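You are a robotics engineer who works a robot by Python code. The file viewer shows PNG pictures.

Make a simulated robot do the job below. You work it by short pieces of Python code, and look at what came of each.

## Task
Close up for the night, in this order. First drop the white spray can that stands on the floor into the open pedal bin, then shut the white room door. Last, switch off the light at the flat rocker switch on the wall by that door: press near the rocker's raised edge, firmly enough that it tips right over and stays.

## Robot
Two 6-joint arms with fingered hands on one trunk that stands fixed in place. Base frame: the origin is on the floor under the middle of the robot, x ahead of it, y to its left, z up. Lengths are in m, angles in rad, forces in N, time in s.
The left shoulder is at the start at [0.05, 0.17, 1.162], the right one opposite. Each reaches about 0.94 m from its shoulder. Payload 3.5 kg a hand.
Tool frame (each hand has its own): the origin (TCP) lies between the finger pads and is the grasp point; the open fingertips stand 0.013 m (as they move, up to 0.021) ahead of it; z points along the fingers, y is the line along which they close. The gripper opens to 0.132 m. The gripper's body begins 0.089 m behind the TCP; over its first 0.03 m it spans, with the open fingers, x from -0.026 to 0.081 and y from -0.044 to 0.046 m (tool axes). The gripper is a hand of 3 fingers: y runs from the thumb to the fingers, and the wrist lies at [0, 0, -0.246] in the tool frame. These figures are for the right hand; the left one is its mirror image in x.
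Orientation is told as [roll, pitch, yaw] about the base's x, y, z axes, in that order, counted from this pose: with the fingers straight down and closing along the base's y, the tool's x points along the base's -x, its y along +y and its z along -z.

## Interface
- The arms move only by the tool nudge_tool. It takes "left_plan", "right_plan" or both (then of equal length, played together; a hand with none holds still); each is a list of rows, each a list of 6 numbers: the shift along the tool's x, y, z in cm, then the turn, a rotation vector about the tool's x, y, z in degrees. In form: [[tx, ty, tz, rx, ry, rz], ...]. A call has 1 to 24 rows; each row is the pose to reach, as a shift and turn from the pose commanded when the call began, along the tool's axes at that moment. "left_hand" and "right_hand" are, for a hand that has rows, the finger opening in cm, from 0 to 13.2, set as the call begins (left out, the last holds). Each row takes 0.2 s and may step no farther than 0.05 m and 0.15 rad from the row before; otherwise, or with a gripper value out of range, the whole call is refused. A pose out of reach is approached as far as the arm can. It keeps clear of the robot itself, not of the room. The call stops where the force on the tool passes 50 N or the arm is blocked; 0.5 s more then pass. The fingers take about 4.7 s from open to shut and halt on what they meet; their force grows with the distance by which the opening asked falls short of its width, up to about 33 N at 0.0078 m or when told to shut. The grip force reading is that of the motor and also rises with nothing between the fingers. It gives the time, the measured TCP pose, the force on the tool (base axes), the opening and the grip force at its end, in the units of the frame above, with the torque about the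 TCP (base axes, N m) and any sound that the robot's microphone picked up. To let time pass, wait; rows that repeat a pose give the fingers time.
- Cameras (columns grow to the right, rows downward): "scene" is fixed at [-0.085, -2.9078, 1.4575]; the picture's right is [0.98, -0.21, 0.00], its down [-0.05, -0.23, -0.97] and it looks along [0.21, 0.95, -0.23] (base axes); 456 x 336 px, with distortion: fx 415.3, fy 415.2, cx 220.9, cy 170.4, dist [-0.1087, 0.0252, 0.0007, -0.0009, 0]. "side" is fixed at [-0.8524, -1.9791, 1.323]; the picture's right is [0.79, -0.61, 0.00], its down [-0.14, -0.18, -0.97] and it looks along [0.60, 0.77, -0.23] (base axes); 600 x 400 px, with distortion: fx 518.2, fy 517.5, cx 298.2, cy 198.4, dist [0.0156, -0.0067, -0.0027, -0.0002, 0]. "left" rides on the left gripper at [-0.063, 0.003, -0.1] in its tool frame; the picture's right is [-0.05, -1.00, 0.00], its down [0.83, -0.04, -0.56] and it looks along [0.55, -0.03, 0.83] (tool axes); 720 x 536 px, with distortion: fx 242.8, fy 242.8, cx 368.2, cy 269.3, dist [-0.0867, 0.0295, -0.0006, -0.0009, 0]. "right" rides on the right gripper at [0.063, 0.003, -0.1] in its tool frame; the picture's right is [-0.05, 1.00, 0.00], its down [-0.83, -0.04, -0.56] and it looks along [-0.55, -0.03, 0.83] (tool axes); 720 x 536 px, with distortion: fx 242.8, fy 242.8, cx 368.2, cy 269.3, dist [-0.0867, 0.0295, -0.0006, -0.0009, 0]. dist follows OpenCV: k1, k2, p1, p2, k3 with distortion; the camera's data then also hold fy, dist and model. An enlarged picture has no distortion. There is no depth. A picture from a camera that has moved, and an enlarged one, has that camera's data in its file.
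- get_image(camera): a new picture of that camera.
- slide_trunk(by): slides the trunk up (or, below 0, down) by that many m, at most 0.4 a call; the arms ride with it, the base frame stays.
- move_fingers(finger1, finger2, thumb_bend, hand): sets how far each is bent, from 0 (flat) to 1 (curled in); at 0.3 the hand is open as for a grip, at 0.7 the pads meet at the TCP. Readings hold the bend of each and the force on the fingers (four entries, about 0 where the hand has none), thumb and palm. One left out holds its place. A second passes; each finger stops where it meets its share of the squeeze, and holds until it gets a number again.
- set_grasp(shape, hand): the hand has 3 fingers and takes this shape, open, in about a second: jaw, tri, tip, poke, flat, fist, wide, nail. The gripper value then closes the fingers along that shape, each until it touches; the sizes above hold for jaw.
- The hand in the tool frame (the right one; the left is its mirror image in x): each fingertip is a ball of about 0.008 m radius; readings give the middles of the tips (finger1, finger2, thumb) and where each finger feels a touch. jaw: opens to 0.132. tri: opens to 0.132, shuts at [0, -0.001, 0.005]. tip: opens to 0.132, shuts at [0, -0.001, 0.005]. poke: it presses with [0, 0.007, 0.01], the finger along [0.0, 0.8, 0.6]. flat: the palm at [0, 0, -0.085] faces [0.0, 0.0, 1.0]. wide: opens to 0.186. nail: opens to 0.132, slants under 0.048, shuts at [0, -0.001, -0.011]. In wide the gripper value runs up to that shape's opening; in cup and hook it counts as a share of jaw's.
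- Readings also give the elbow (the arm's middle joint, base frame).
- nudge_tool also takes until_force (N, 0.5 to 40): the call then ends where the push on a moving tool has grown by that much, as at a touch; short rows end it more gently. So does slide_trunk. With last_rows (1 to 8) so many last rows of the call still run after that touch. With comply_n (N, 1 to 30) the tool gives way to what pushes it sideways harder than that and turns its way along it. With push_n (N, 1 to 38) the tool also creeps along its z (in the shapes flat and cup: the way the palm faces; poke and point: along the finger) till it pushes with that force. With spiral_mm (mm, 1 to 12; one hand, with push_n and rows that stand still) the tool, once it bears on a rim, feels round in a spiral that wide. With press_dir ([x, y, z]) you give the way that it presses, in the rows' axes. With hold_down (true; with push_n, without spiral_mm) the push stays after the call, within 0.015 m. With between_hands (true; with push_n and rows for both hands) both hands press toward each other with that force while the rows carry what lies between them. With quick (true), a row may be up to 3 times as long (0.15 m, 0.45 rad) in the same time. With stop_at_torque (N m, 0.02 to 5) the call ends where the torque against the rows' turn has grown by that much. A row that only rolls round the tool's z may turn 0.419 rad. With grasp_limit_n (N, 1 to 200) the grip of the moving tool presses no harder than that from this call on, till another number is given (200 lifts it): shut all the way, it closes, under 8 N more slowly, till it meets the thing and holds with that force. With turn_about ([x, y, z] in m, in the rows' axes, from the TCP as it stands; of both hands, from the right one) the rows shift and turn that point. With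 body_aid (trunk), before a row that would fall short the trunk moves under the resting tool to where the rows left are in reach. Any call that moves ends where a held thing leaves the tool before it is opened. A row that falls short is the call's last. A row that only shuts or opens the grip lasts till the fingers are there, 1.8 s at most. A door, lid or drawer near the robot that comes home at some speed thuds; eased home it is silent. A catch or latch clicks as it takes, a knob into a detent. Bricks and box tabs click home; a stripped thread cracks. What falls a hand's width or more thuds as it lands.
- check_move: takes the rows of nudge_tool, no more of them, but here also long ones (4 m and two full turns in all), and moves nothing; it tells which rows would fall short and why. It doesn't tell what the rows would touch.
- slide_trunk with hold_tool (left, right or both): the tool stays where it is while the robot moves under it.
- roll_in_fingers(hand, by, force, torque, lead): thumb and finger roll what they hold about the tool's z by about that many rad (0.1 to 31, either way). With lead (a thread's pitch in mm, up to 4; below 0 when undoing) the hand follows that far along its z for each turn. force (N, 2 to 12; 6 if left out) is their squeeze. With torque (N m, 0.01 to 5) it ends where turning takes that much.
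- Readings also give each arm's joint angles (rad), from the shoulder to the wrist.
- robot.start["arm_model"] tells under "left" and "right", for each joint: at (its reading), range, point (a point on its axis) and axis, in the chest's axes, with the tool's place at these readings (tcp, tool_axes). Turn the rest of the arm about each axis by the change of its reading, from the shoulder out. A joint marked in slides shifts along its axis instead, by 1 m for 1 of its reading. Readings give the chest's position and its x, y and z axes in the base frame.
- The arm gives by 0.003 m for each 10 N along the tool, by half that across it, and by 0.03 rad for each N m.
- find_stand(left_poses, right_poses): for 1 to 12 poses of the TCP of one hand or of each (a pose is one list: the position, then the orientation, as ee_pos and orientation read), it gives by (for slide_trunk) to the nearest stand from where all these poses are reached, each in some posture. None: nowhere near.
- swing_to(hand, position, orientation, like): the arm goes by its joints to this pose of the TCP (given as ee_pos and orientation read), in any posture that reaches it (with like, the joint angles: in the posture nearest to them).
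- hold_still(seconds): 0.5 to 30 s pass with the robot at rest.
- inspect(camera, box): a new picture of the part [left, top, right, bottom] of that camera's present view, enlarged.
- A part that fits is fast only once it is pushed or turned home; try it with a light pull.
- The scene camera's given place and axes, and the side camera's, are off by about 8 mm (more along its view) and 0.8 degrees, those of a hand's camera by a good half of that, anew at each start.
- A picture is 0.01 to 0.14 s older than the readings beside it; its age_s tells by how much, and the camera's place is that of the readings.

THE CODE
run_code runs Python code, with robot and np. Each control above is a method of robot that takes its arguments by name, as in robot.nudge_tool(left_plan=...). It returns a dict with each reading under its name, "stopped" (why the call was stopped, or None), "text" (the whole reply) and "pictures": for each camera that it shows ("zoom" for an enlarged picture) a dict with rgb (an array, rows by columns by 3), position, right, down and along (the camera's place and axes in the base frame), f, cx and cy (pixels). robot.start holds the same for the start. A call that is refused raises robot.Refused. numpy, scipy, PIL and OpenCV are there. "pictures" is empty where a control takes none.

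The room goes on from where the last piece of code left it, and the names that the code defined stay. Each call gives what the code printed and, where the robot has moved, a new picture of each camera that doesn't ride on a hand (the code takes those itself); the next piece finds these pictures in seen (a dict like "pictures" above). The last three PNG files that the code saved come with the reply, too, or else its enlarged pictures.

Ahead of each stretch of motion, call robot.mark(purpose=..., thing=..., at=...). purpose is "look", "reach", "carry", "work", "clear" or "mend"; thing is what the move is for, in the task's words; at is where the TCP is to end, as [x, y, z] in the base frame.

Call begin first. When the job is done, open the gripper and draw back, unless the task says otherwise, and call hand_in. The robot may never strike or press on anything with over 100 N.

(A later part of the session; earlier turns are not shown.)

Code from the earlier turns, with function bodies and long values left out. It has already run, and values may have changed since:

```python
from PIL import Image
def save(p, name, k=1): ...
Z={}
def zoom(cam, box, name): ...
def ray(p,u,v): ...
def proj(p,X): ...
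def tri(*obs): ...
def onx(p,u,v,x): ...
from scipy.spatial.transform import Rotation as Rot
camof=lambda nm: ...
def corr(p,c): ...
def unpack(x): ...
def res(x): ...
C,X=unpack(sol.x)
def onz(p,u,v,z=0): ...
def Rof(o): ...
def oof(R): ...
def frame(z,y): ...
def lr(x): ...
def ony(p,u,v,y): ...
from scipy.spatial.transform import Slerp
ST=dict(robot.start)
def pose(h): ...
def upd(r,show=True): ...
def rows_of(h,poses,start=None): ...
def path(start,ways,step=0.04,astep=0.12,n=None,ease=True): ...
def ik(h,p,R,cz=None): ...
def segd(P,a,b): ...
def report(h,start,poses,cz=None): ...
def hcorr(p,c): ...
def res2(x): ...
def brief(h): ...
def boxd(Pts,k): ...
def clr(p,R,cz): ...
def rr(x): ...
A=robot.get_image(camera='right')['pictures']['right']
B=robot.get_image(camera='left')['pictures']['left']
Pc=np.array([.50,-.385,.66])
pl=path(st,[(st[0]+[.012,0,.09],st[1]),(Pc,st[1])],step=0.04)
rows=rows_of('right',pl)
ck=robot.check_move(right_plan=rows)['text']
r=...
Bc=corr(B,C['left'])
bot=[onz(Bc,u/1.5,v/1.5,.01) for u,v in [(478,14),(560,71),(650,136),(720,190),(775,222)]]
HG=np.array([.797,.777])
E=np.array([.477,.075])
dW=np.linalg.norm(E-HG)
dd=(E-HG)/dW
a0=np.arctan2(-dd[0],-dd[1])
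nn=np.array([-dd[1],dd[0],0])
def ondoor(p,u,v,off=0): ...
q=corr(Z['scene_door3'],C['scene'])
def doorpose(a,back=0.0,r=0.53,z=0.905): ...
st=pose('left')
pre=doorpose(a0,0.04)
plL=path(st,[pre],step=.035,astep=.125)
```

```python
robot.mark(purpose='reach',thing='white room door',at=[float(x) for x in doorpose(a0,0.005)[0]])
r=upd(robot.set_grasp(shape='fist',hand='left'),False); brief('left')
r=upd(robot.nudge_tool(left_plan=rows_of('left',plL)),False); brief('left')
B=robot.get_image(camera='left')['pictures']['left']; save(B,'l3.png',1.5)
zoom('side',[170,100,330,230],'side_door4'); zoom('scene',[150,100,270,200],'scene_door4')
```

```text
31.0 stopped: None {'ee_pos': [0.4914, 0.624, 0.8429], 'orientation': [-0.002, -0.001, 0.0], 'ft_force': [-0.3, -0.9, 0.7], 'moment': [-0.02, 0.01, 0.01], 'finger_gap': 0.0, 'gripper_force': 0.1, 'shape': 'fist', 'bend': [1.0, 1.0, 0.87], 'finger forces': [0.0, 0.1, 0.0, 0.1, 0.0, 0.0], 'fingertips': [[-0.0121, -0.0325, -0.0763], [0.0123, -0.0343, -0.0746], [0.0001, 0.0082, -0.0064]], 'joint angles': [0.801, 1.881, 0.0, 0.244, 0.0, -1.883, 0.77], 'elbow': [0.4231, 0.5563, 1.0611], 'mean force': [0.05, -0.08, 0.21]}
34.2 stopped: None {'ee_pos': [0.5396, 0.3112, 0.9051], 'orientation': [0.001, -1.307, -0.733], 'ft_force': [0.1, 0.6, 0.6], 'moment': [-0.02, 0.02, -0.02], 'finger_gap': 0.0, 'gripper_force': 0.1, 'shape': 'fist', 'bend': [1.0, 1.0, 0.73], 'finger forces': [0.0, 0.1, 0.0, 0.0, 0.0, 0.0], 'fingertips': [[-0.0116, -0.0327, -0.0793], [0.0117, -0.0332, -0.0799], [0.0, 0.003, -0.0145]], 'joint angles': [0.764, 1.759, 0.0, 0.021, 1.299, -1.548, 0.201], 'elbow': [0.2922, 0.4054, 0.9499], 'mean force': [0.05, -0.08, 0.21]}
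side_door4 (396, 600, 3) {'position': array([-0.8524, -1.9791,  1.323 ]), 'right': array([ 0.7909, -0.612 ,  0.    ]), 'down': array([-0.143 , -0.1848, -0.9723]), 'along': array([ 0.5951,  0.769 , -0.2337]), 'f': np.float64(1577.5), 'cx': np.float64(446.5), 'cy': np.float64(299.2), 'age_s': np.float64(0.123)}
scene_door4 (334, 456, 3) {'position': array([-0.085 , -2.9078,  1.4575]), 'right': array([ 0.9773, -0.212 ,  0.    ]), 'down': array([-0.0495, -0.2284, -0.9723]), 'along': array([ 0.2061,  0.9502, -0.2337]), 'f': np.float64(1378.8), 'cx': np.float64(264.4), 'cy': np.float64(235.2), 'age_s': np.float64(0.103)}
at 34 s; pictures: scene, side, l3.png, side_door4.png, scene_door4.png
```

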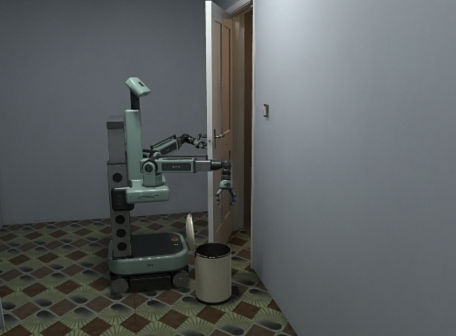

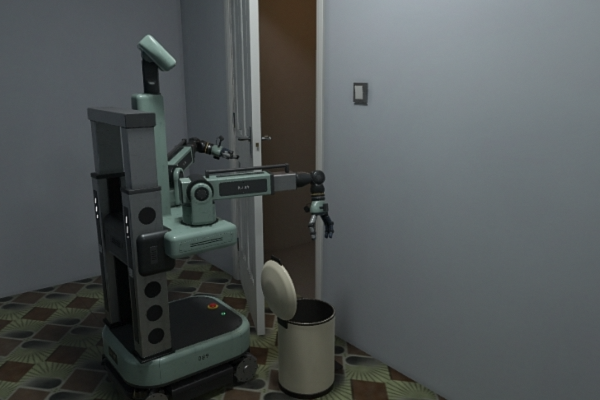

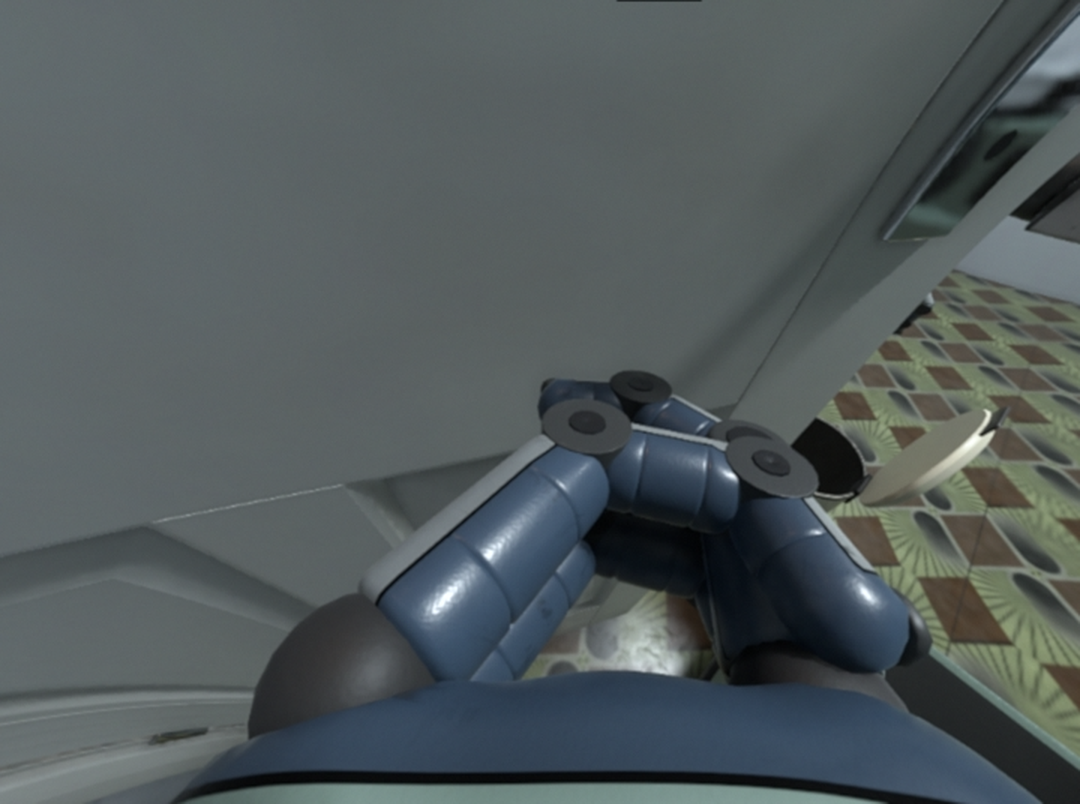

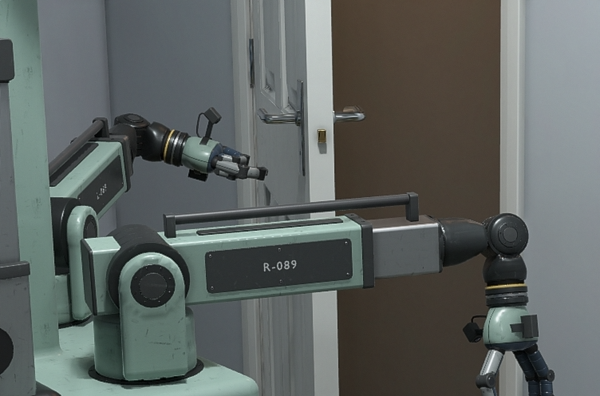

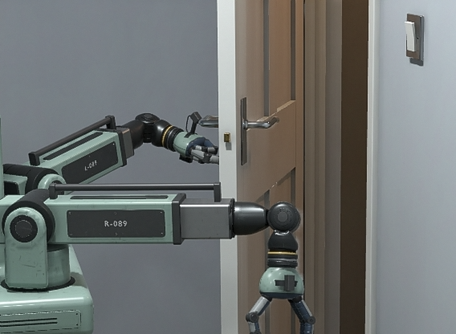

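```python
RD=0.53
def door_s(s):  # s: way pushed along the arc; below 0 before the touch
    return doorpose(a0,-0.005-s) if s<0 else doorpose(a0-s/RD,-0.005)
steps=np.array([.012,.015,.011,.008, .008,.009,.011,.012,.013,.013,.013,.013,.013,.013,.012,.012,.011,.010,.009,.008,.007,.006,.005,.004])
ss=-0.045+np.cumsum(steps); ss[4:]=ss[3]+(ss[4:]-ss[3])*((a0*RD-0.030-ss[3])/(ss[-1]-ss[3])); print(np.round(ss,3),a0*RD)
pl=[door_s(s) for s in ss]
robot.mark(purpose='work',thing='white room door',at=[float(x) for x in door_s(a0*RD)[0]])
r=upd(robot.nudge_tool(left_plan=rows_of('left',pl)))
B=robot.get_image(camera='left')['pictures']['left']; save(B,'l4.png',1.5)
zoom('side',[230,90,350,200],'side_door5'); zoom('scene',[190,100,280,180],'scene_door5')
```

```text
[-0.033 -0.018 -0.007  0.001  0.009  0.017  0.028  0.04   0.052  0.065
  0.078  0.09   0.103  0.115  0.127  0.139  0.149  0.159  0.168  0.175
  0.182  0.188  0.193  0.197] 0.22668111866114973
clock: 40.4
left_ee_pos: [0.7726, 0.2481, 0.9063]
left_orientation: [0.014, -1.385, -0.236]
left_ft_force: [-0.3, 1.0, 0.2]
left_moment: [0.03, 0.01, -0.03]
left_finger_gap: 0.0
left_gripper_force: 0.1
left_shape: fist
left_bend: [1.0, 1.0, 0.72]
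left_finger forces: [0.1, 0.0, 0.1, 0.0, 0.0, 0.1]
left_fingertips: [[-0.0124, -0.0314, -0.0819], [0.0123, -0.0319, -0.0823], [-0.0005, 0.0001, -0.0121]]
left_joint angles: [0.26, 1.7, 0.0, 0.087, 0.993, -0.574, 0.56]
left_elbow: [0.441, 0.2727, 0.9406]
right_ee_pos: [0.4987, -0.3884, 0.6611]
right_orientation: [-0.155, -0.237, -1.359]
right_ft_force: [1.0, 0.4, 0.1]
right_moment: [0.01, -0.02, 0.02]
right_finger_gap: 0.0785
right_gripper_force: 0.2
right_shape: jaw
right_bend: [0.46, 0.46, 0.46]
right_finger forces: [0.1, 0.0, 0.0, 0.0, 0.0, 0.1]
right_fingertips: [[0.0114, 0.0479, 0.0045], [-0.0116, 0.0466, 0.0042], [-0.0002, -0.049, 0.0038]]
right_joint angles: [0.314, 1.592, 0.0, 0.079, -0.281, -1.607, -0.517]
right_elbow: [0.4295, -0.2943, 0.8916]
left joints allow a turn about the tool's z of: [3.491, -2.443]
trunk travel left (down, up): [-0.372, 0.338]
chest position: [0.0003, -0.0004, 0.8872]
chest axes: [[1.0, 0.0, -0.0001], [0.0, 1.0, 0.0001], [0.0001, -0.0001, 1.0]]
side_door5 (396, 600, 3) {'position': array([-0.8524, -1.9791,  1.323 ]), 'right': array([ 0.7909, -0.612 ,  0.    ]), 'down': array([-0.143 , -0.1848, -0.9723]), 'along': array([ 0.5951,  0.769 , -0.2337]), 'f': np.float64(1865.8), 'cx': np.float64(329.4), 'cy': np.float64(389.7), 'age_s': np.float64(0.104)}
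scene_door5 (334, 456, 3) {'position': array([-0.085 , -2.9078,  1.4575]), 'right': array([ 0.9773, -0.212 ,  0.    ]), 'down': array([-0.0495, -0.2284, -0.9723]), 'along': array([ 0.2061,  0.9502, -0.2337]), 'f': np.float64(1723.9), 'cx': np.float64(169.0), 'cy': np.float64(294.1), 'age_s': np.float64(0.117)}
at 40 s; pictures: scene, side, l4.png, side_door5.png, scene_door5.png
```

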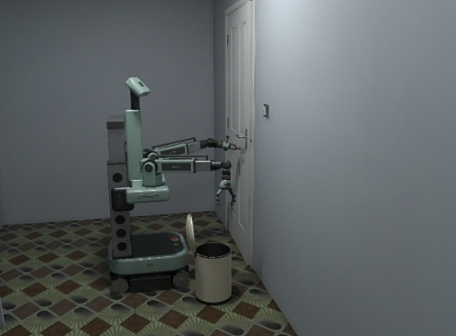

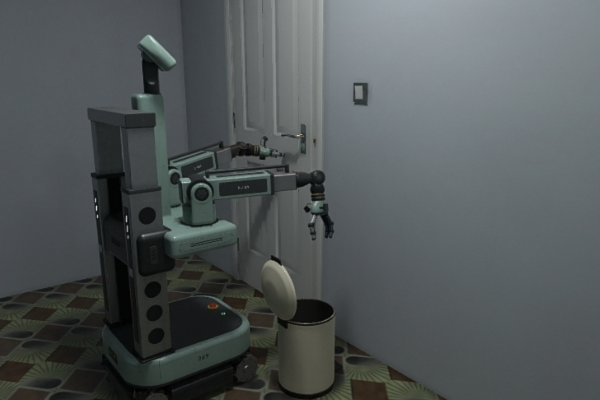

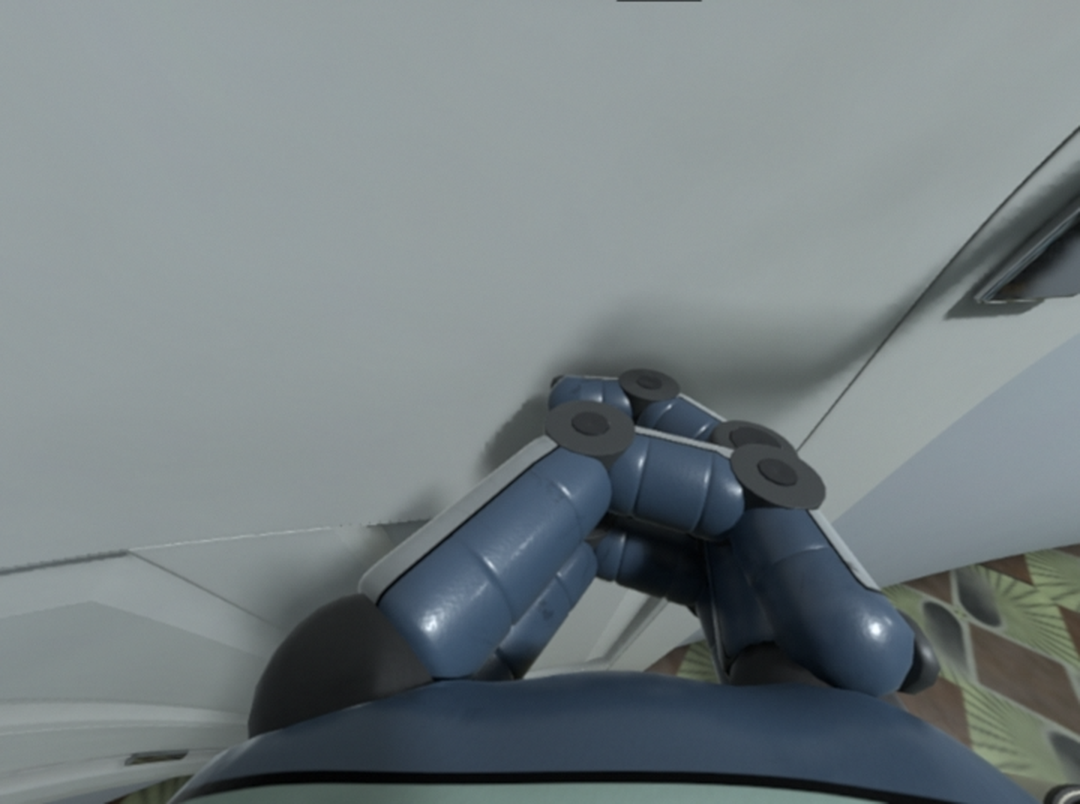

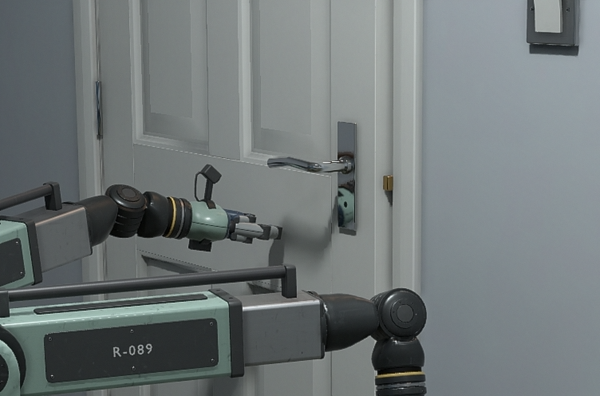

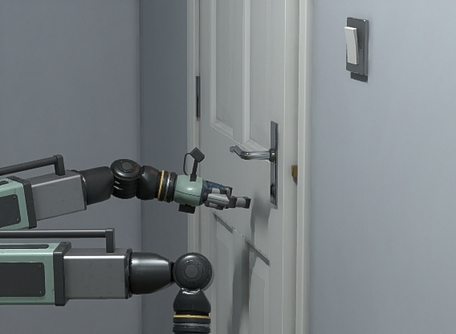

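```python
st=pose('left')
pl=[(st[0]+np.array([1,-.025,0])*d,st[1]) for d in np.arange(1,17)*.003]
robot.mark(purpose='work',thing='white room door',at=[0.805,0.247,0.906])
r=upd(robot.nudge_tool(left_plan=rows_of('left',pl),until_force=24))
B=robot.get_image(camera='left')['pictures']['left']; save(B,'l5.png',1.5)
zoom('side',[265,110,345,170],'side_door6'); zoom('scene',[215,115,275,160],'scene_door6')
```

```text
clock: 43.0
left_ee_pos: [0.7861, 0.2433, 0.9067]
left_orientation: [0.023, -1.386, -0.241]
left_ft_force: [-12.0, -3.2, 1.4]
left_moment: [0.04, -0.09, 0.15]
left_finger_gap: 0.0
left_gripper_force: 0.0
left_shape: fist
left_bend: [1.0, 1.0, 0.82]
left_finger forces: [0.0, 0.1, 0.1, 0.0, 11.7, 0.1]
left_fingertips: [[-0.0119, -0.0308, -0.0827], [0.0126, -0.0321, -0.0826], [-0.0001, 0.0052, -0.0088]]
left_touch: [-, -, [-0.0054, 0.0122, -0.0024]]
left_joint angles: [0.248, 1.695, 0.0, 0.101, 0.986, -0.557, 0.565]
left_elbow: [0.4544, 0.271, 0.9401]
right_ee_pos: [0.4985, -0.3886, 0.6615]
right_orientation: [-0.152, -0.238, -1.359]
right_ft_force: [-0.2, -0.3, 0.7]
right_moment: [-0.02, 0.04, 0.0]
right_finger_gap: 0.0785
right_gripper_force: 0.0
right_shape: jaw
right_bend: [0.46, 0.46, 0.46]
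right_finger forces: [0.0, 0.1, 0.0, 0.0, 0.1, 0.0]
right_fingertips: [[0.0114, 0.0479, 0.0045], [-0.0116, 0.0466, 0.0042], [-0.0002, -0.049, 0.0038]]
right_joint angles: [0.314, 1.592, 0.0, 0.08, -0.281, -1.607, -0.517]
right_elbow: [0.4295, -0.2943, 0.8916]
left joints allow a turn about the tool's z of: [3.491, -2.443]
trunk travel left (down, up): [-0.372, 0.338]
chest position: [-0.0018, 0.0001, 0.8865]
chest axes: [[1.0, -0.0001, 0.0009], [0.0001, 1.0, 0.0004], [-0.0009, -0.0004, 1.0]]
stopped in row 11 (left hand): the force on the tool changed by as much as was asked; the commanded pose now lies on the row's line, as far along as the tool got
side_door6 (396, 600, 3) {'position': array([-0.8524, -1.9791,  1.323 ]), 'right': array([ 0.7909, -0.612 ,  0.    ]), 'down': array([-0.143 , -0.1848, -0.9723]), 'along': array([ 0.5951,  0.769 , -0.2337]), 'f': np.float64(3421.4), 'cx': np.float64(255.1), 'cy': np.float64(583.2), 'age_s': np.float64(0.103)}
scene_door6 (334, 456, 3) {'position': array([-0.085 , -2.9078,  1.4575]), 'right': array([ 0.9773, -0.212 ,  0.    ]), 'down': array([-0.0495, -0.2284, -0.9723]), 'along': array([ 0.2061,  0.9502, -0.2337]), 'f': np.float64(3062.7), 'cx': np.float64(49.3), 'cy': np.float64(410.4), 'age_s': np.float64(0.117)}
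at 43 s; pictures: scene, side, l5.png, side_door6.png, scene_door6.png
```

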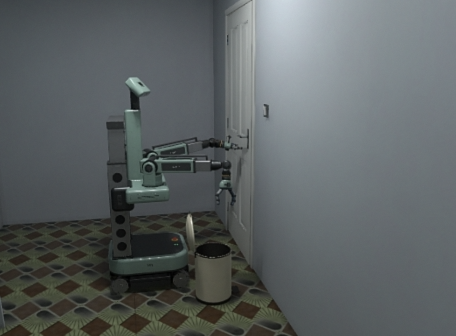

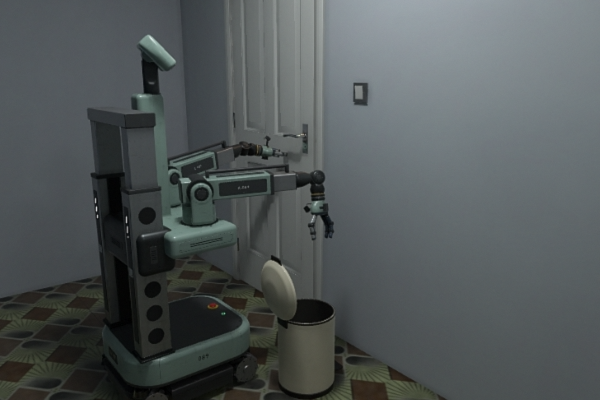

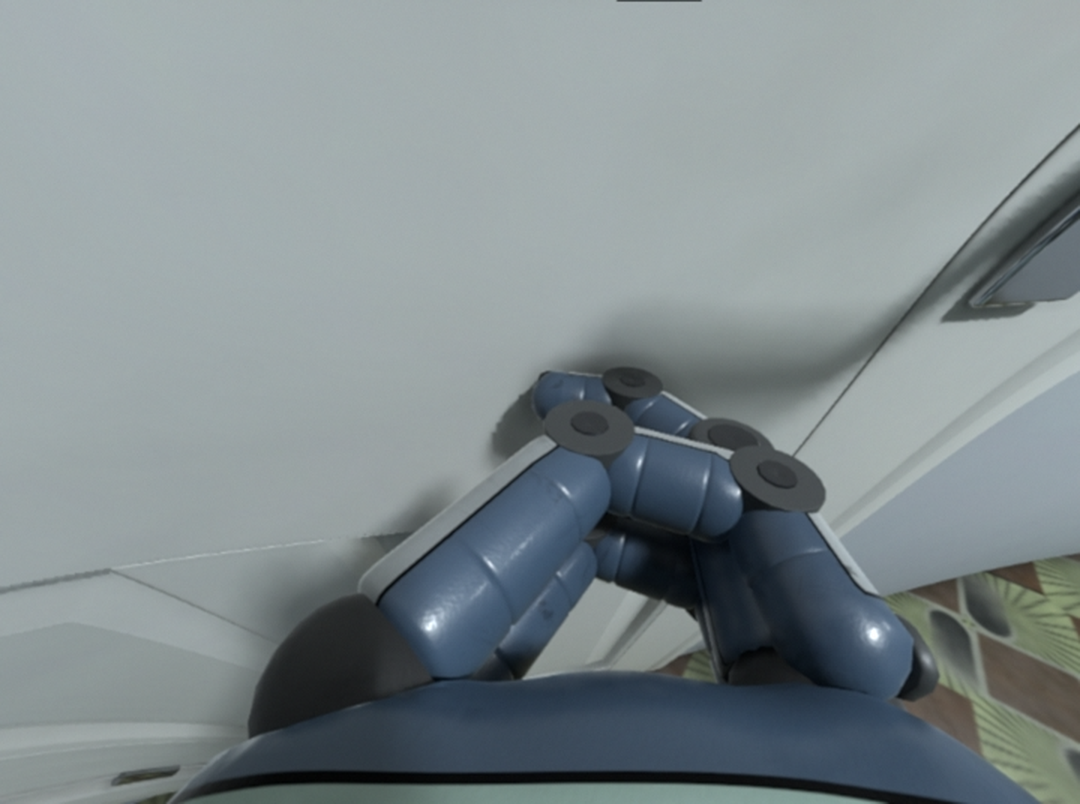

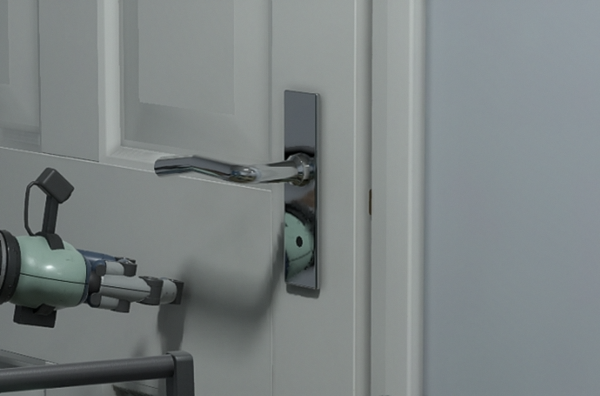

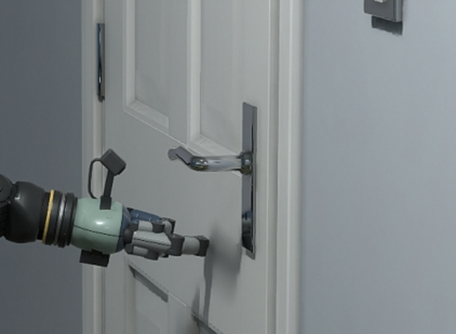

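```python
p=zoom('side',[295,120,335,165],'side_latch'); im=np.asarray(p['rgb']).astype(float); Image.fromarray(np.clip(im*1.7,0,255).astype(np.uint8)).resize((1200,792),Image.LANCZOS).save('side_latch.png')
p=zoom('scene',[238,122,262,155],'scene_latch'); im=np.asarray(p['rgb']).astype(float); Image.fromarray(np.clip(im*1.5,0,255).astype(np.uint8)).resize((1140,835),Image.LANCZOS).save('scene_latch.png')
p=zoom('scene',[215,0,265,50],'scene_top')
q=corr(Z['side_door6'],C['side']); q2=corr(Z['scene_door6'],C['scene'])
print('plate top',tri((q,316,94),(q2,254,107)),'plate bottom',tri((q,316,290),(q2,252,254)))
```

```text
side_latch (396, 600, 3) {'position': array([-0.8524, -1.9791,  1.323 ]), 'right': array([ 0.7909, -0.612 ,  0.    ]), 'down': array([-0.143 , -0.1848, -0.9723]), 'along': array([ 0.5951,  0.769 , -0.2337]), 'f': np.float64(4562.0), 'cx': np.float64(152.1), 'cy': np.float64(689.9), 'age_s': np.float64(0.103)}
scene_latch (334, 456, 3) {'position': array([-0.085 , -2.9078,  1.4575]), 'right': array([ 0.9773, -0.212 ,  0.    ]), 'down': array([-0.0495, -0.2284, -0.9723]), 'along': array([ 0.2061,  0.9502, -0.2337]), 'f': np.float64(4183.9), 'cx': np.float64(-66.2), 'cy': np.float64(488.9), 'age_s': np.float64(0.117)}
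scene_top (334, 456, 3) {'position': array([-0.085 , -2.9078,  1.4575]), 'right': array([ 0.9773, -0.212 ,  0.    ]), 'down': array([-0.0495, -0.2284, -0.9723]), 'along': array([ 0.2061,  0.9502, -0.2337]), 'f': np.float64(2646.5), 'cx': np.float64(103.2), 'cy': np.float64(1108.8), 'age_s': np.float64(0.117)}
plate top (array([0.7795, 0.0537, 1.0802]), [0.0001, 0.0001]) plate bottom (array([0.7792, 0.0515, 0.9306]), [0.0001, 0.0001])
at 43 s; pictures: side_latch.png, scene_latch.png, scene_top.png
```

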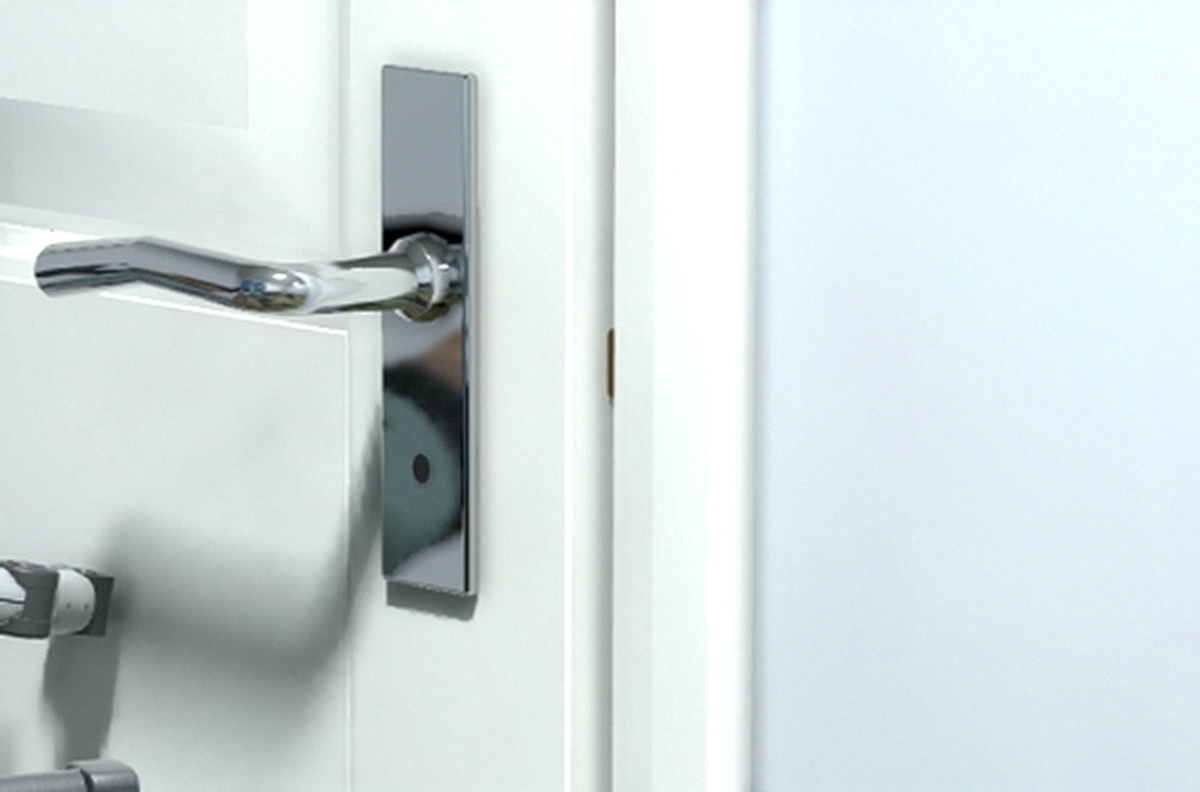

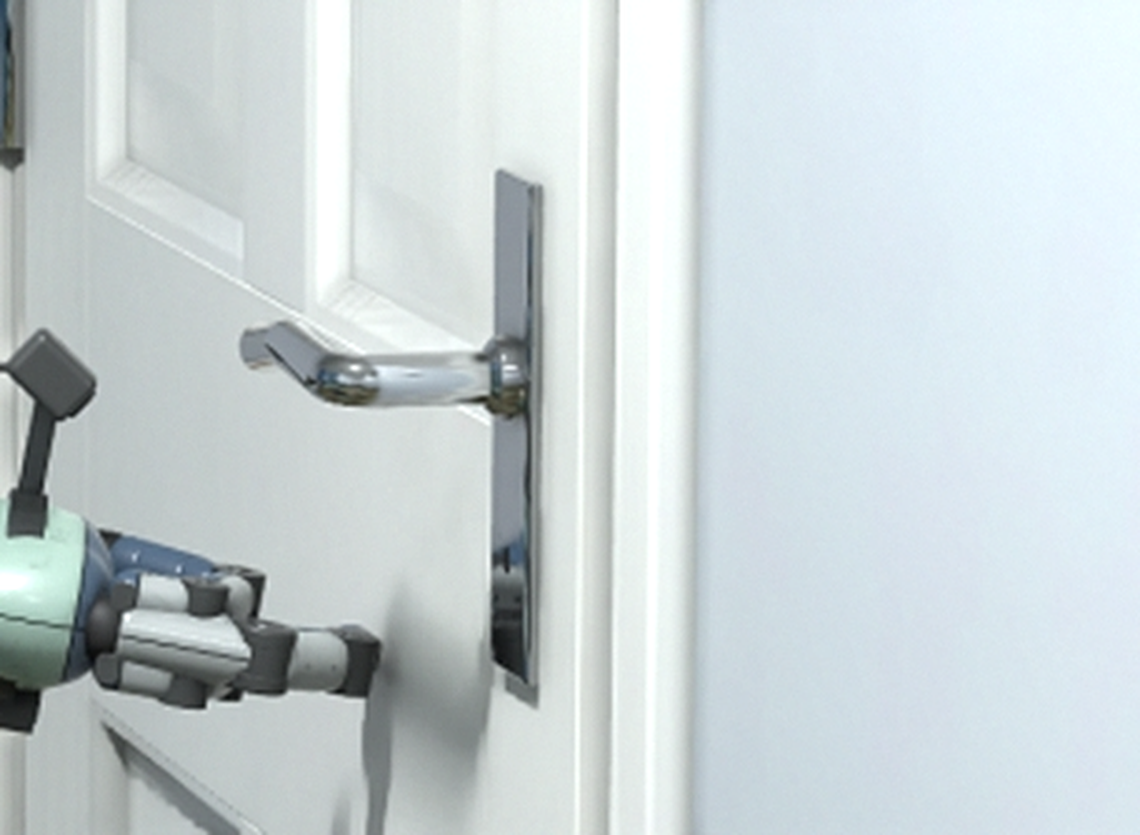

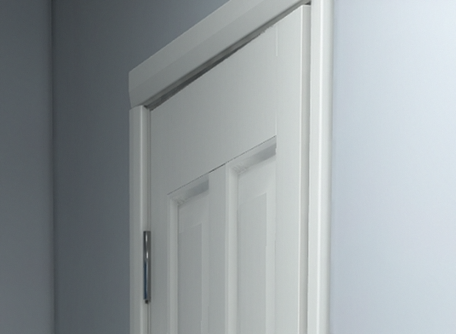

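```python
st=pose('left')
pl=[(st[0]+np.array([1,0,0])*d,st[1]) for d in np.arange(1,20)*.002]
robot.mark(purpose='work',thing='white room door',at=[0.80,0.243,0.906])
r=upd(robot.nudge_tool(left_plan=rows_of('left',pl),until_force=26),False)
print('\n'.join(l for l in r['text'].split('\n') if not l.startswith('right')))
p=zoom('side',[295,120,335,165],'side_latch2'); im=np.asarray(p['rgb']).astype(float); Image.fromarray(np.clip(im*1.4,0,255).astype(np.uint8)).resize((1200,792),Image.LANCZOS).save('side_latch2.png')
p=zoom('scene',[238,122,262,155],'scene_latch2'); im=np.asarray(p['rgb']).astype(float); Image.fromarray(np.clip(im*1.3,0,255).astype(np.uint8)).resize((1140,835),Image.LANCZOS).save('scene_latch2.png')
p=zoom('scene',[215,0,265,50],'scene_top2')
```

```text
clock: 45.3
left_ee_pos: [0.7884, 0.2413, 0.9059]
left_orientation: [0.026, -1.386, -0.242]
left_ft_force: [-10.5, -2.7, 3.4]
left_moment: [0.09, -0.05, 0.16]
left_finger_gap: 0.0
left_gripper_force: 0.1
left_shape: fist
left_bend: [1.0, 1.0, 0.85]
left_finger forces: [0.0, 0.0, 0.0, 0.0, 10.6, 0.1]
left_fingertips: [[-0.0126, -0.0306, -0.0828], [0.0119, -0.0309, -0.0834], [-0.0003, 0.0067, -0.0106]]
left_touch: [-, -, [-0.0049, 0.0135, -0.0028]]
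left_joint angles: [0.241, 1.695, 0.0, 0.101, 0.981, -0.55, 0.571]
left_elbow: [0.4568, 0.271, 0.9365]
left joints allow a turn about the tool's z of: [3.491, -2.443]
trunk travel left (down, up): [-0.372, 0.338]
chest position: [-0.0017, 0.0003, 0.8865]
chest axes: [[1.0, 0.0, 0.001], [0.0, 1.0, 0.0003], [-0.001, -0.0003, 1.0]]
stopped in row 9 (left hand): the force on the tool changed by as much as was asked; the commanded pose now lies on the row's line, as far along as the tool got
side_latch2 (396, 600, 3) {'position': array([-0.8524, -1.9791,  1.323 ]), 'right': array([ 0.7909, -0.612 ,  0.    ]), 'down': array([-0.143 , -0.1848, -0.9723]), 'along': array([ 0.5951,  0.769 , -0.2337]), 'f': np.float64(4562.0), 'cx': np.float64(152.1), 'cy': np.float64(689.9), 'age_s': np.float64(0.101)}
scene_latch2 (334, 456, 3) {'position': array([-0.085 , -2.9078,  1.4575]), 'right': array([ 0.9773, -0.212 ,  0.    ]), 'down': array([-0.0495, -0.2284, -0.9723]), 'along': array([ 0.2061,  0.9502, -0.2337]), 'f': np.float64(4183.9), 'cx': np.float64(-66.2), 'cy': np.float64(488.9), 'age_s': np.float64(0.115)}
scene_top2 (334, 456, 3) {'position': array([-0.085 , -2.9078,  1.4575]), 'right': array([ 0.9773, -0.212 ,  0.    ]), 'down': array([-0.0495, -0.2284, -0.9723]), 'along': array([ 0.2061,  0.9502, -0.2337]), 'f': np.float64(2646.5), 'cx': np.float64(103.2), 'cy': np.float64(1108.8), 'age_s': np.float64(0.115)}
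at 45 s; pictures: scene, side, side_latch2.png, scene_latch2.png, scene_top2.png
```

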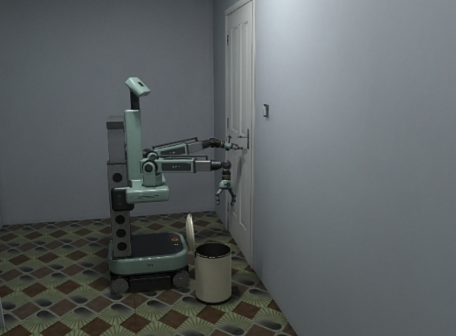

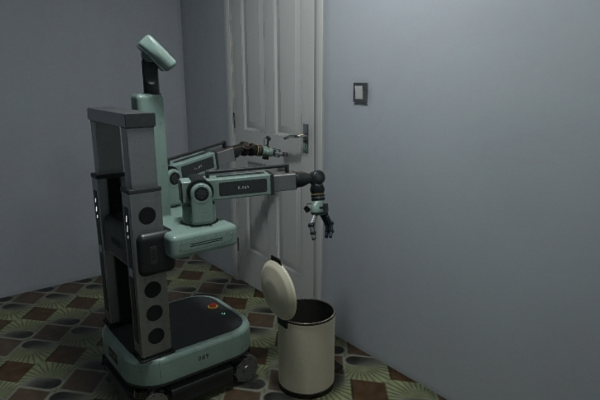

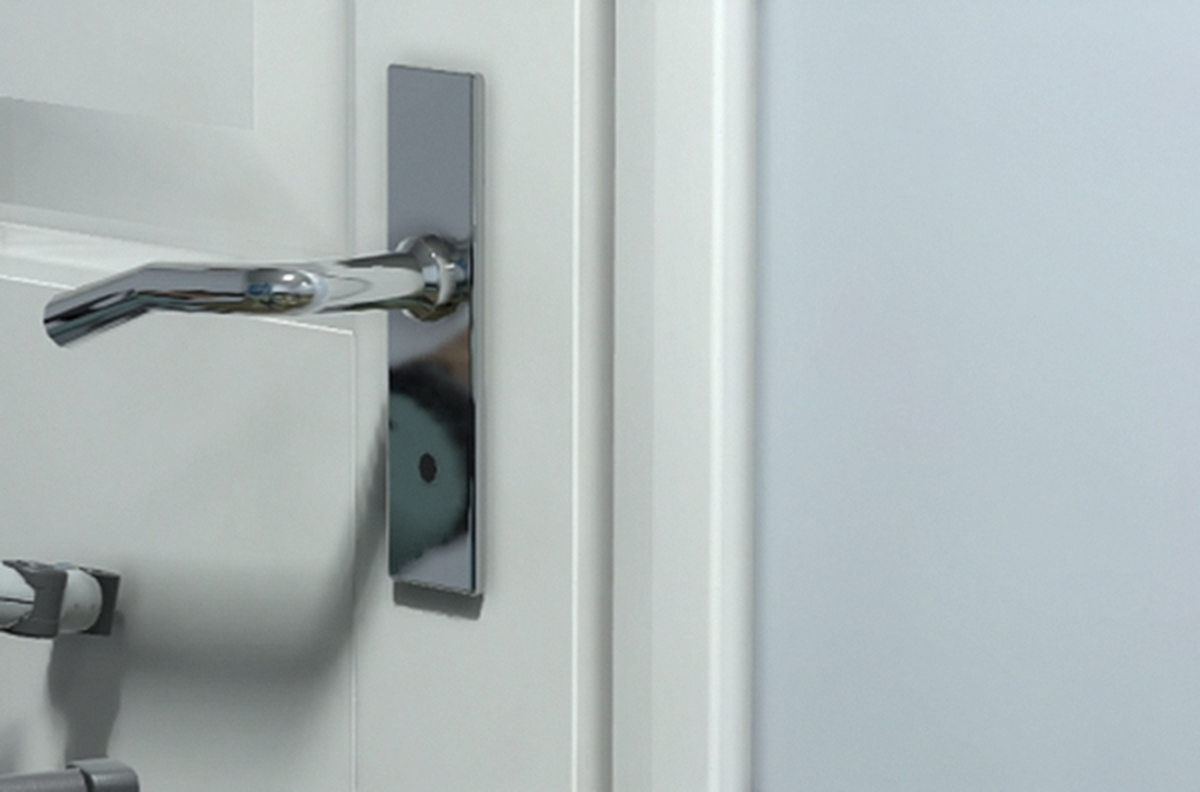

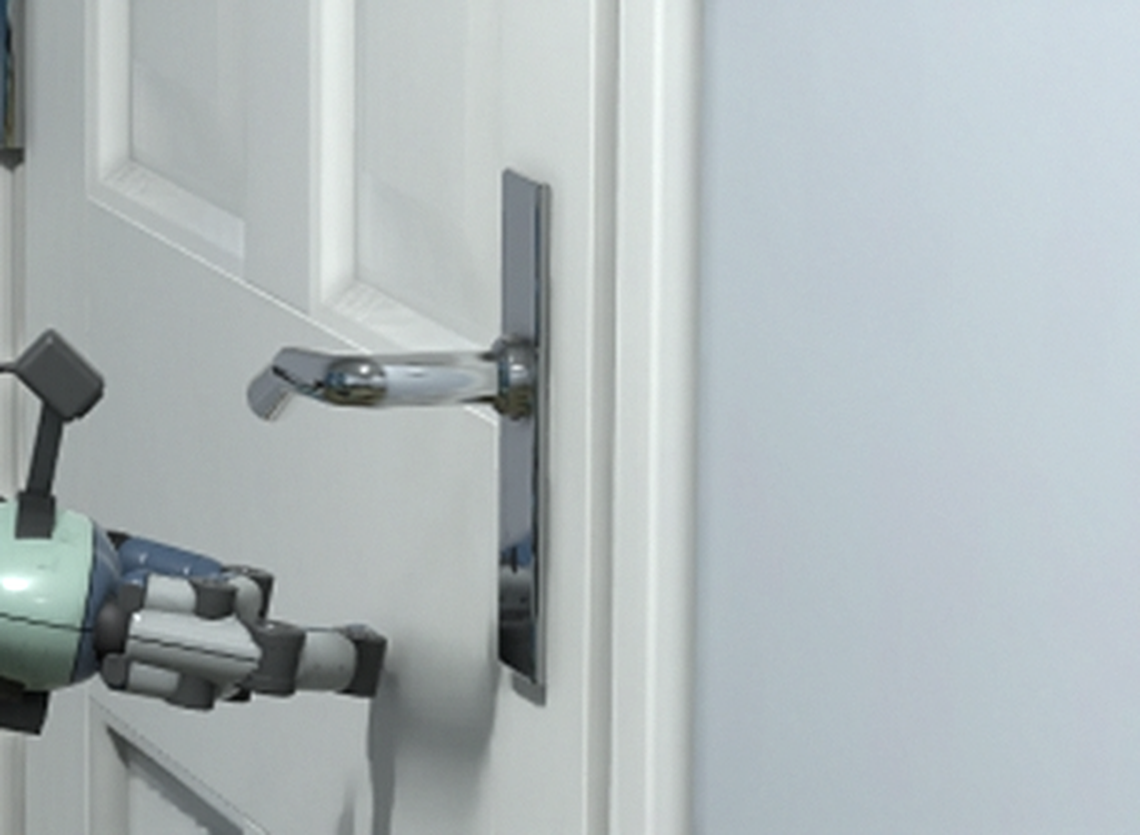

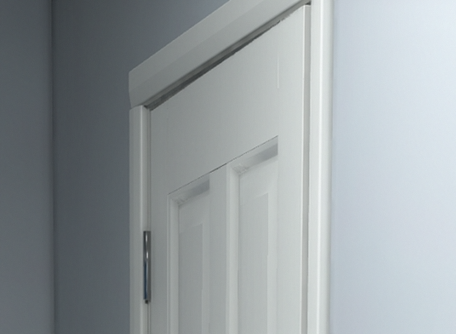

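```python
q=corr(Z['side_latch2'],C['side']); q2=corr(Z['scene_latch2'],C['scene'])
LV={}
for nm,a,b in [('base',(437,278),(519,377)),('corner',(285,288),(352,382)),('kink',(148,287),(288,368)),('tip',(58,325),(265,400)),('thumb',(117,577),(386,640))]:
    X,e=tri((q,a[0]/2,a[1]/2),(q2,b[0]/2.5,b[1]/2.5)); LV[nm]=X; print(nm,X,e)
P,R=pose('left'); print('left thumb touch',P+R@np.array([-0.0049,0.0135,-0.0028]),'thumb tip',P+R@np.array(ST['left_fingertips'][2]),'left cam',P+R@[-.07,0,-.105])
yaw,tl=np.radians([18,12]); zz=np.array([np.cos(tl)*np.cos(yaw),np.cos(tl)*np.sin(yaw),-np.sin(tl)])
Rl=frame(zz,[0,0,1])
cpt=np.array([LV['corner'][0],LV['corner'][1]+.075,LV['kink'][2]])
Pl=cpt+[0,0,.018]-Rl@np.array([0,.069,-.008])
SP=LV['base']
def about(p,R,ang):
    Q=Rot.from_rotvec([-np.radians(ang),0,0]).as_matrix(); return SP+Q@(p-SP),Q@R
st=pose('right'); preL=(Pl+[-.045,-.012,.018],Rl)
plR=path(st,[preL],step=.04,astep=.125)
report('right',st,plR+[(Pl,Rl)]+[about(Pl,Rl,a) for a in (10,20,30)])
print(robot.check_move(right_plan=rows_of('right',plR+[(Pl,Rl)]+[about(Pl,Rl,a) for a in (10,20,30)]))['text'])
print('right cam',Pl+Rl@[.07,0,-.105],'thumb',Pl+Rl@[0,-.07,.004])
```

```text
base [0.7798 0.067  1.0215] [0.0003, 0.0003]
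corner [0.7303 0.074  1.0209] [0.0002, 0.0002]
kink [0.7267 0.1343 1.0163] [0.0004, 0.0004]
tip [0.7338 0.1881 0.9991] [0.0, 0.0]
thumb [0.7843 0.2272 0.9157] [0.0004, 0.0004]
left thumb touch [0.78948463 0.25485778 0.91129537] thumb tip [0.77971385 0.25005899 0.90817395] left cam [0.70006246 0.2602934  0.993995  ]
[ 0.504 -0.373  0.671] W [ 0.518 -0.313  0.909] r 0.489 yaw -17 pit 3 bend 92 roll -14 lid 0.294 rim 0.556 step 0.019 0.045
[ 0.515 -0.342  0.69 ] W [ 0.508 -0.29   0.93 ] r 0.474 yaw -15 pit 5 bend 91 roll -11 lid 0.308 rim 0.570 step 0.038 0.091
[ 0.525 -0.311  0.709] W [ 0.498 -0.268  0.949] r 0.462 yaw -12 pit 8 bend 89 roll -9 lid 0.320 rim 0.582 step 0.038 0.091
[ 0.536 -0.281  0.728] W [ 0.488 -0.246  0.967] r 0.451 yaw -10 pit 10 bend 88 roll -6 lid 0.332 rim 0.592 step 0.038 0.091
[ 0.546 -0.25   0.747] W [ 0.479 -0.224  0.982] r 0.441 yaw -7 pit 12 bend 86 roll -4 lid 0.342 rim 0.601 step 0.038 0.091
[ 0.557 -0.219  0.766] W [ 0.47  -0.202  0.995] r 0.434 yaw -4 pit 14 bend 83 roll -2 lid 0.350 rim 0.607 step 0.038 0.091
[ 0.568 -0.188  0.784] W [ 0.461 -0.181  1.006] r 0.428 yaw -1 pit 16 bend 81 roll -1 lid 0.358 rim 0.613 step 0.038 0.091
[ 0.578 -0.157  0.803] W [ 0.454 -0.159  1.016] r 0.423 yaw 2 pit 18 bend 77 roll -1 lid 0.364 rim 0.616 step 0.038 0.091
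[ 0.589 -0.127  0.822] W [ 0.448 -0.137  1.023] r 0.421 yaw 5 pit 19 bend 74 roll -0 lid 0.369 rim 0.619 step 0.038 0.091
[ 0.599 -0.096  0.841] W [ 0.442 -0.115  1.029] r 0.420 yaw 8 pit 20 bend 70 roll -1 lid 0.374 rim 0.620 step 0.038 0.091
[ 0.61  -0.065  0.86 ] W [ 0.438 -0.093  1.034] r 0.422 yaw 11 pit 20 bend 65 roll -2 lid 0.377 rim 0.621 step 0.038 0.091
[ 0.621 -0.034  0.879] W [ 0.436 -0.071  1.037] r 0.425 yaw 15 pit 21 bend 61 roll -3 lid 0.379 rim 0.622 step 0.038 0.091
[ 0.631 -0.004  0.898] W [ 0.435 -0.048  1.039] r 0.431 yaw 18 pit 21 bend 56 roll -5 lid 0.381 rim 0.622 step 0.038 0.091
[0.642 0.027 0.917] W [ 0.435 -0.025  1.039] r 0.438 yaw 21 pit 20 bend 51 roll -8 lid 0.382 rim 0.622 step 0.038 0.091
[0.653 0.058 0.936] W [ 4.370e-01 -1.000e-03  1.039e+00] r 0.448 yaw 24 pit 20 bend 45 roll -11 lid 0.383 rim 0.622 step 0.038 0.091
[0.663 0.089 0.955] W [0.441 0.023 1.038] r 0.461 yaw 26 pit 19 bend 40 roll -15 lid 0.383 rim 0.622 step 0.038 0.091
[0.674 0.12  0.974] W [0.447 0.048 1.036] r 0.476 yaw 29 pit 18 bend 35 roll -20 lid 0.384 rim 0.622 step 0.038 0.091
[0.679 0.135 0.983] W [0.45  0.061 1.034] r 0.485 yaw 30 pit 18 bend 32 roll -23 lid 0.384 rim 0.622 step 0.019 0.045
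[0.724 0.147 0.965] W [0.495 0.073 1.016] r 0.523 yaw 29 pit 14 bend 28 roll -23 lid 0.382 rim 0.621 step 0.050 0.000
[0.724 0.136 0.952] W [0.495 0.072 1.015] r 0.522 yaw 29 pit 14 bend 32 roll -24 lid 0.382 rim 0.621 step 0.017 0.175
[0.724 0.123 0.941] W [0.495 0.071 1.015] r 0.522 yaw 29 pit 14 bend 35 roll -27 lid 0.382 rim 0.621 step 0.017 0.175
[0.724 0.108 0.933] W [0.495 0.069 1.014] r 0.521 yaw 28 pit 14 bend 38 roll -29 lid 0.382 rim 0.621 step 0.017 0.175
every row is in reach
right fingertips at the last pose, as now bent (base frame): [[0.736, 0.145, 0.962], [0.744, 0.125, 0.973], [0.72, 0.082, 0.889]]
right cam [0.6047885  0.1818212  0.98697525] thumb [0.71397801 0.14369666 0.89584254]
at 45 s; pictures: scene, side
```

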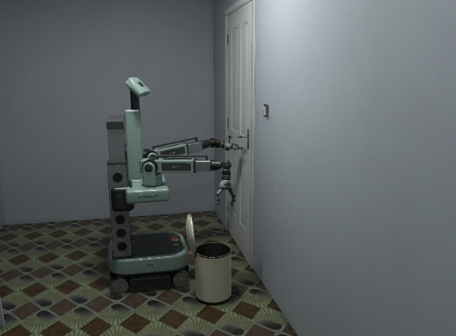

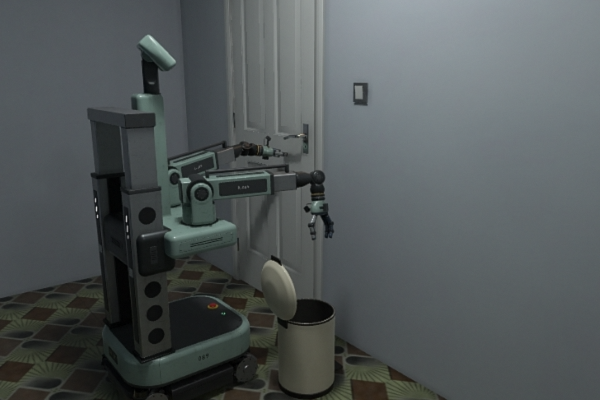

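```python
Rl2=Rot.from_rotvec([-np.radians(12),0,0]).as_matrix()@Rl
cpt=np.array([.731,.15,1.011])
Pl=cpt+[0,.004,.018]-Rl2@np.array([0,.071,-.008])
st=pose('right'); preL=(Pl+[-.04,-.008,.016],Rl2)
mid=((st[0]+preL[0])/2+[.022,0,.005],Slerp([0,1],Rot.from_matrix([st[1],Rl2]))(.5).as_matrix())
plR=path(st,[mid,preL],step=.042,astep=.125)
print(min(ik('right',p,R)['r'] for p,R in plR),len(plR),preL[0])
rows=rows_of('right',plR); ck=robot.check_move(right_plan=rows)['text']; print(ck)
if ck.startswith('every row'):
    robot.mark(purpose='reach',thing='lever handle of the white room door',at=[float(x) for x in Pl])
    r=upd(robot.nudge_tool(right_plan=rows,right_hand=12.6))
    A=robot.get_image(camera='right')['pictures']['right']; save(A,'r7.png',1.5)
    zoom('side',[245,110,335,175],'side_door7'); zoom('scene',[205,115,270,165],'scene_door7')
```

```text
0.44746169241447653 17 [0.68440295 0.12911836 0.97588785]
every row is in reach
right fingertips at the last pose, as now bent (base frame): [[0.697, 0.154, 1.016], [0.704, 0.132, 1.019], [0.68, 0.117, 0.927]]
clock: 50.4
left_ee_pos: [0.7881, 0.2409, 0.9055]
left_orientation: [0.026, -1.386, -0.244]
left_ft_force: [-10.9, -2.7, 1.9]
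left_moment: [0.01, -0.04, 0.15]
left_finger_gap: 0.0
left_gripper_force: 0.1
left_shape: fist
left_bend: [1.0, 1.0, 0.86]
left_finger forces: [0.0, 0.1, 0.1, 0.0, 10.4, 0.1]
left_fingertips: [[-0.0119, -0.0302, -0.0834], [0.0118, -0.0311, -0.0841], [-0.0003, 0.0077, -0.0105]]
left_touch: [-, -, [-0.0051, 0.0145, -0.0036]]
left_joint angles: [0.241, 1.695, 0.0, 0.101, 0.981, -0.552, 0.571]
left_elbow: [0.4567, 0.2686, 0.9382]
right_ee_pos: [0.6867, 0.1303, 0.9728]
right_orientation: [1.3, -0.196, -1.25]
right_ft_force: [0.0, -0.5, -0.4]
right_moment: [0.01, -0.01, 0.01]
right_finger_gap: 0.1256
right_gripper_force: 0.1
right_shape: jaw
right_bend: [0.32, 0.32, 0.32]
right_finger forces: [0.1, 0.0, 0.1, 0.0, 0.1, 0.1]
right_fingertips: [[0.012, 0.071, 0.0069], [-0.0122, 0.071, 0.005], [0.0002, -0.0716, 0.0038]]
right_joint angles: [-0.525, 1.881, 0.0, 0.075, -0.429, -0.632, 0.22]
right_elbow: [0.3756, 0.0207, 1.008]
right joints allow a turn about the tool's z of: [2.793, -3.142]
trunk travel left (down, up): [-0.372, 0.338]
chest position: [-0.002, 0.0005, 0.8864]
chest axes: [[1.0, 0.0, 0.0009], [0.0, 1.0, -0.0001], [-0.0009, 0.0001, 1.0]]
side_door7 (396, 600, 3) {'position': array([-0.8524, -1.9791,  1.323 ]), 'right': array([ 0.7909, -0.612 ,  0.    ]), 'down': array([-0.143 , -0.1848, -0.9723]), 'along': array([ 0.5951,  0.769 , -0.2337]), 'f': np.float64(3156.9), 'cx': np.float64(349.8), 'cy': np.float64(538.1), 'age_s': np.float64(0.11)}
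scene_door7 (334, 456, 3) {'position': array([-0.085 , -2.9078,  1.4575]), 'right': array([ 0.9773, -0.212 ,  0.    ]), 'down': array([-0.0495, -0.2284, -0.9723]), 'along': array([ 0.2061,  0.9502, -0.2337]), 'f': np.float64(2757.6), 'cx': np.float64(117.0), 'cy': np.float64(369.5), 'age_s': np.float64(0.123)}
at 50 s; pictures: scene, side, r7.png, side_door7.png, scene_door7.png
```

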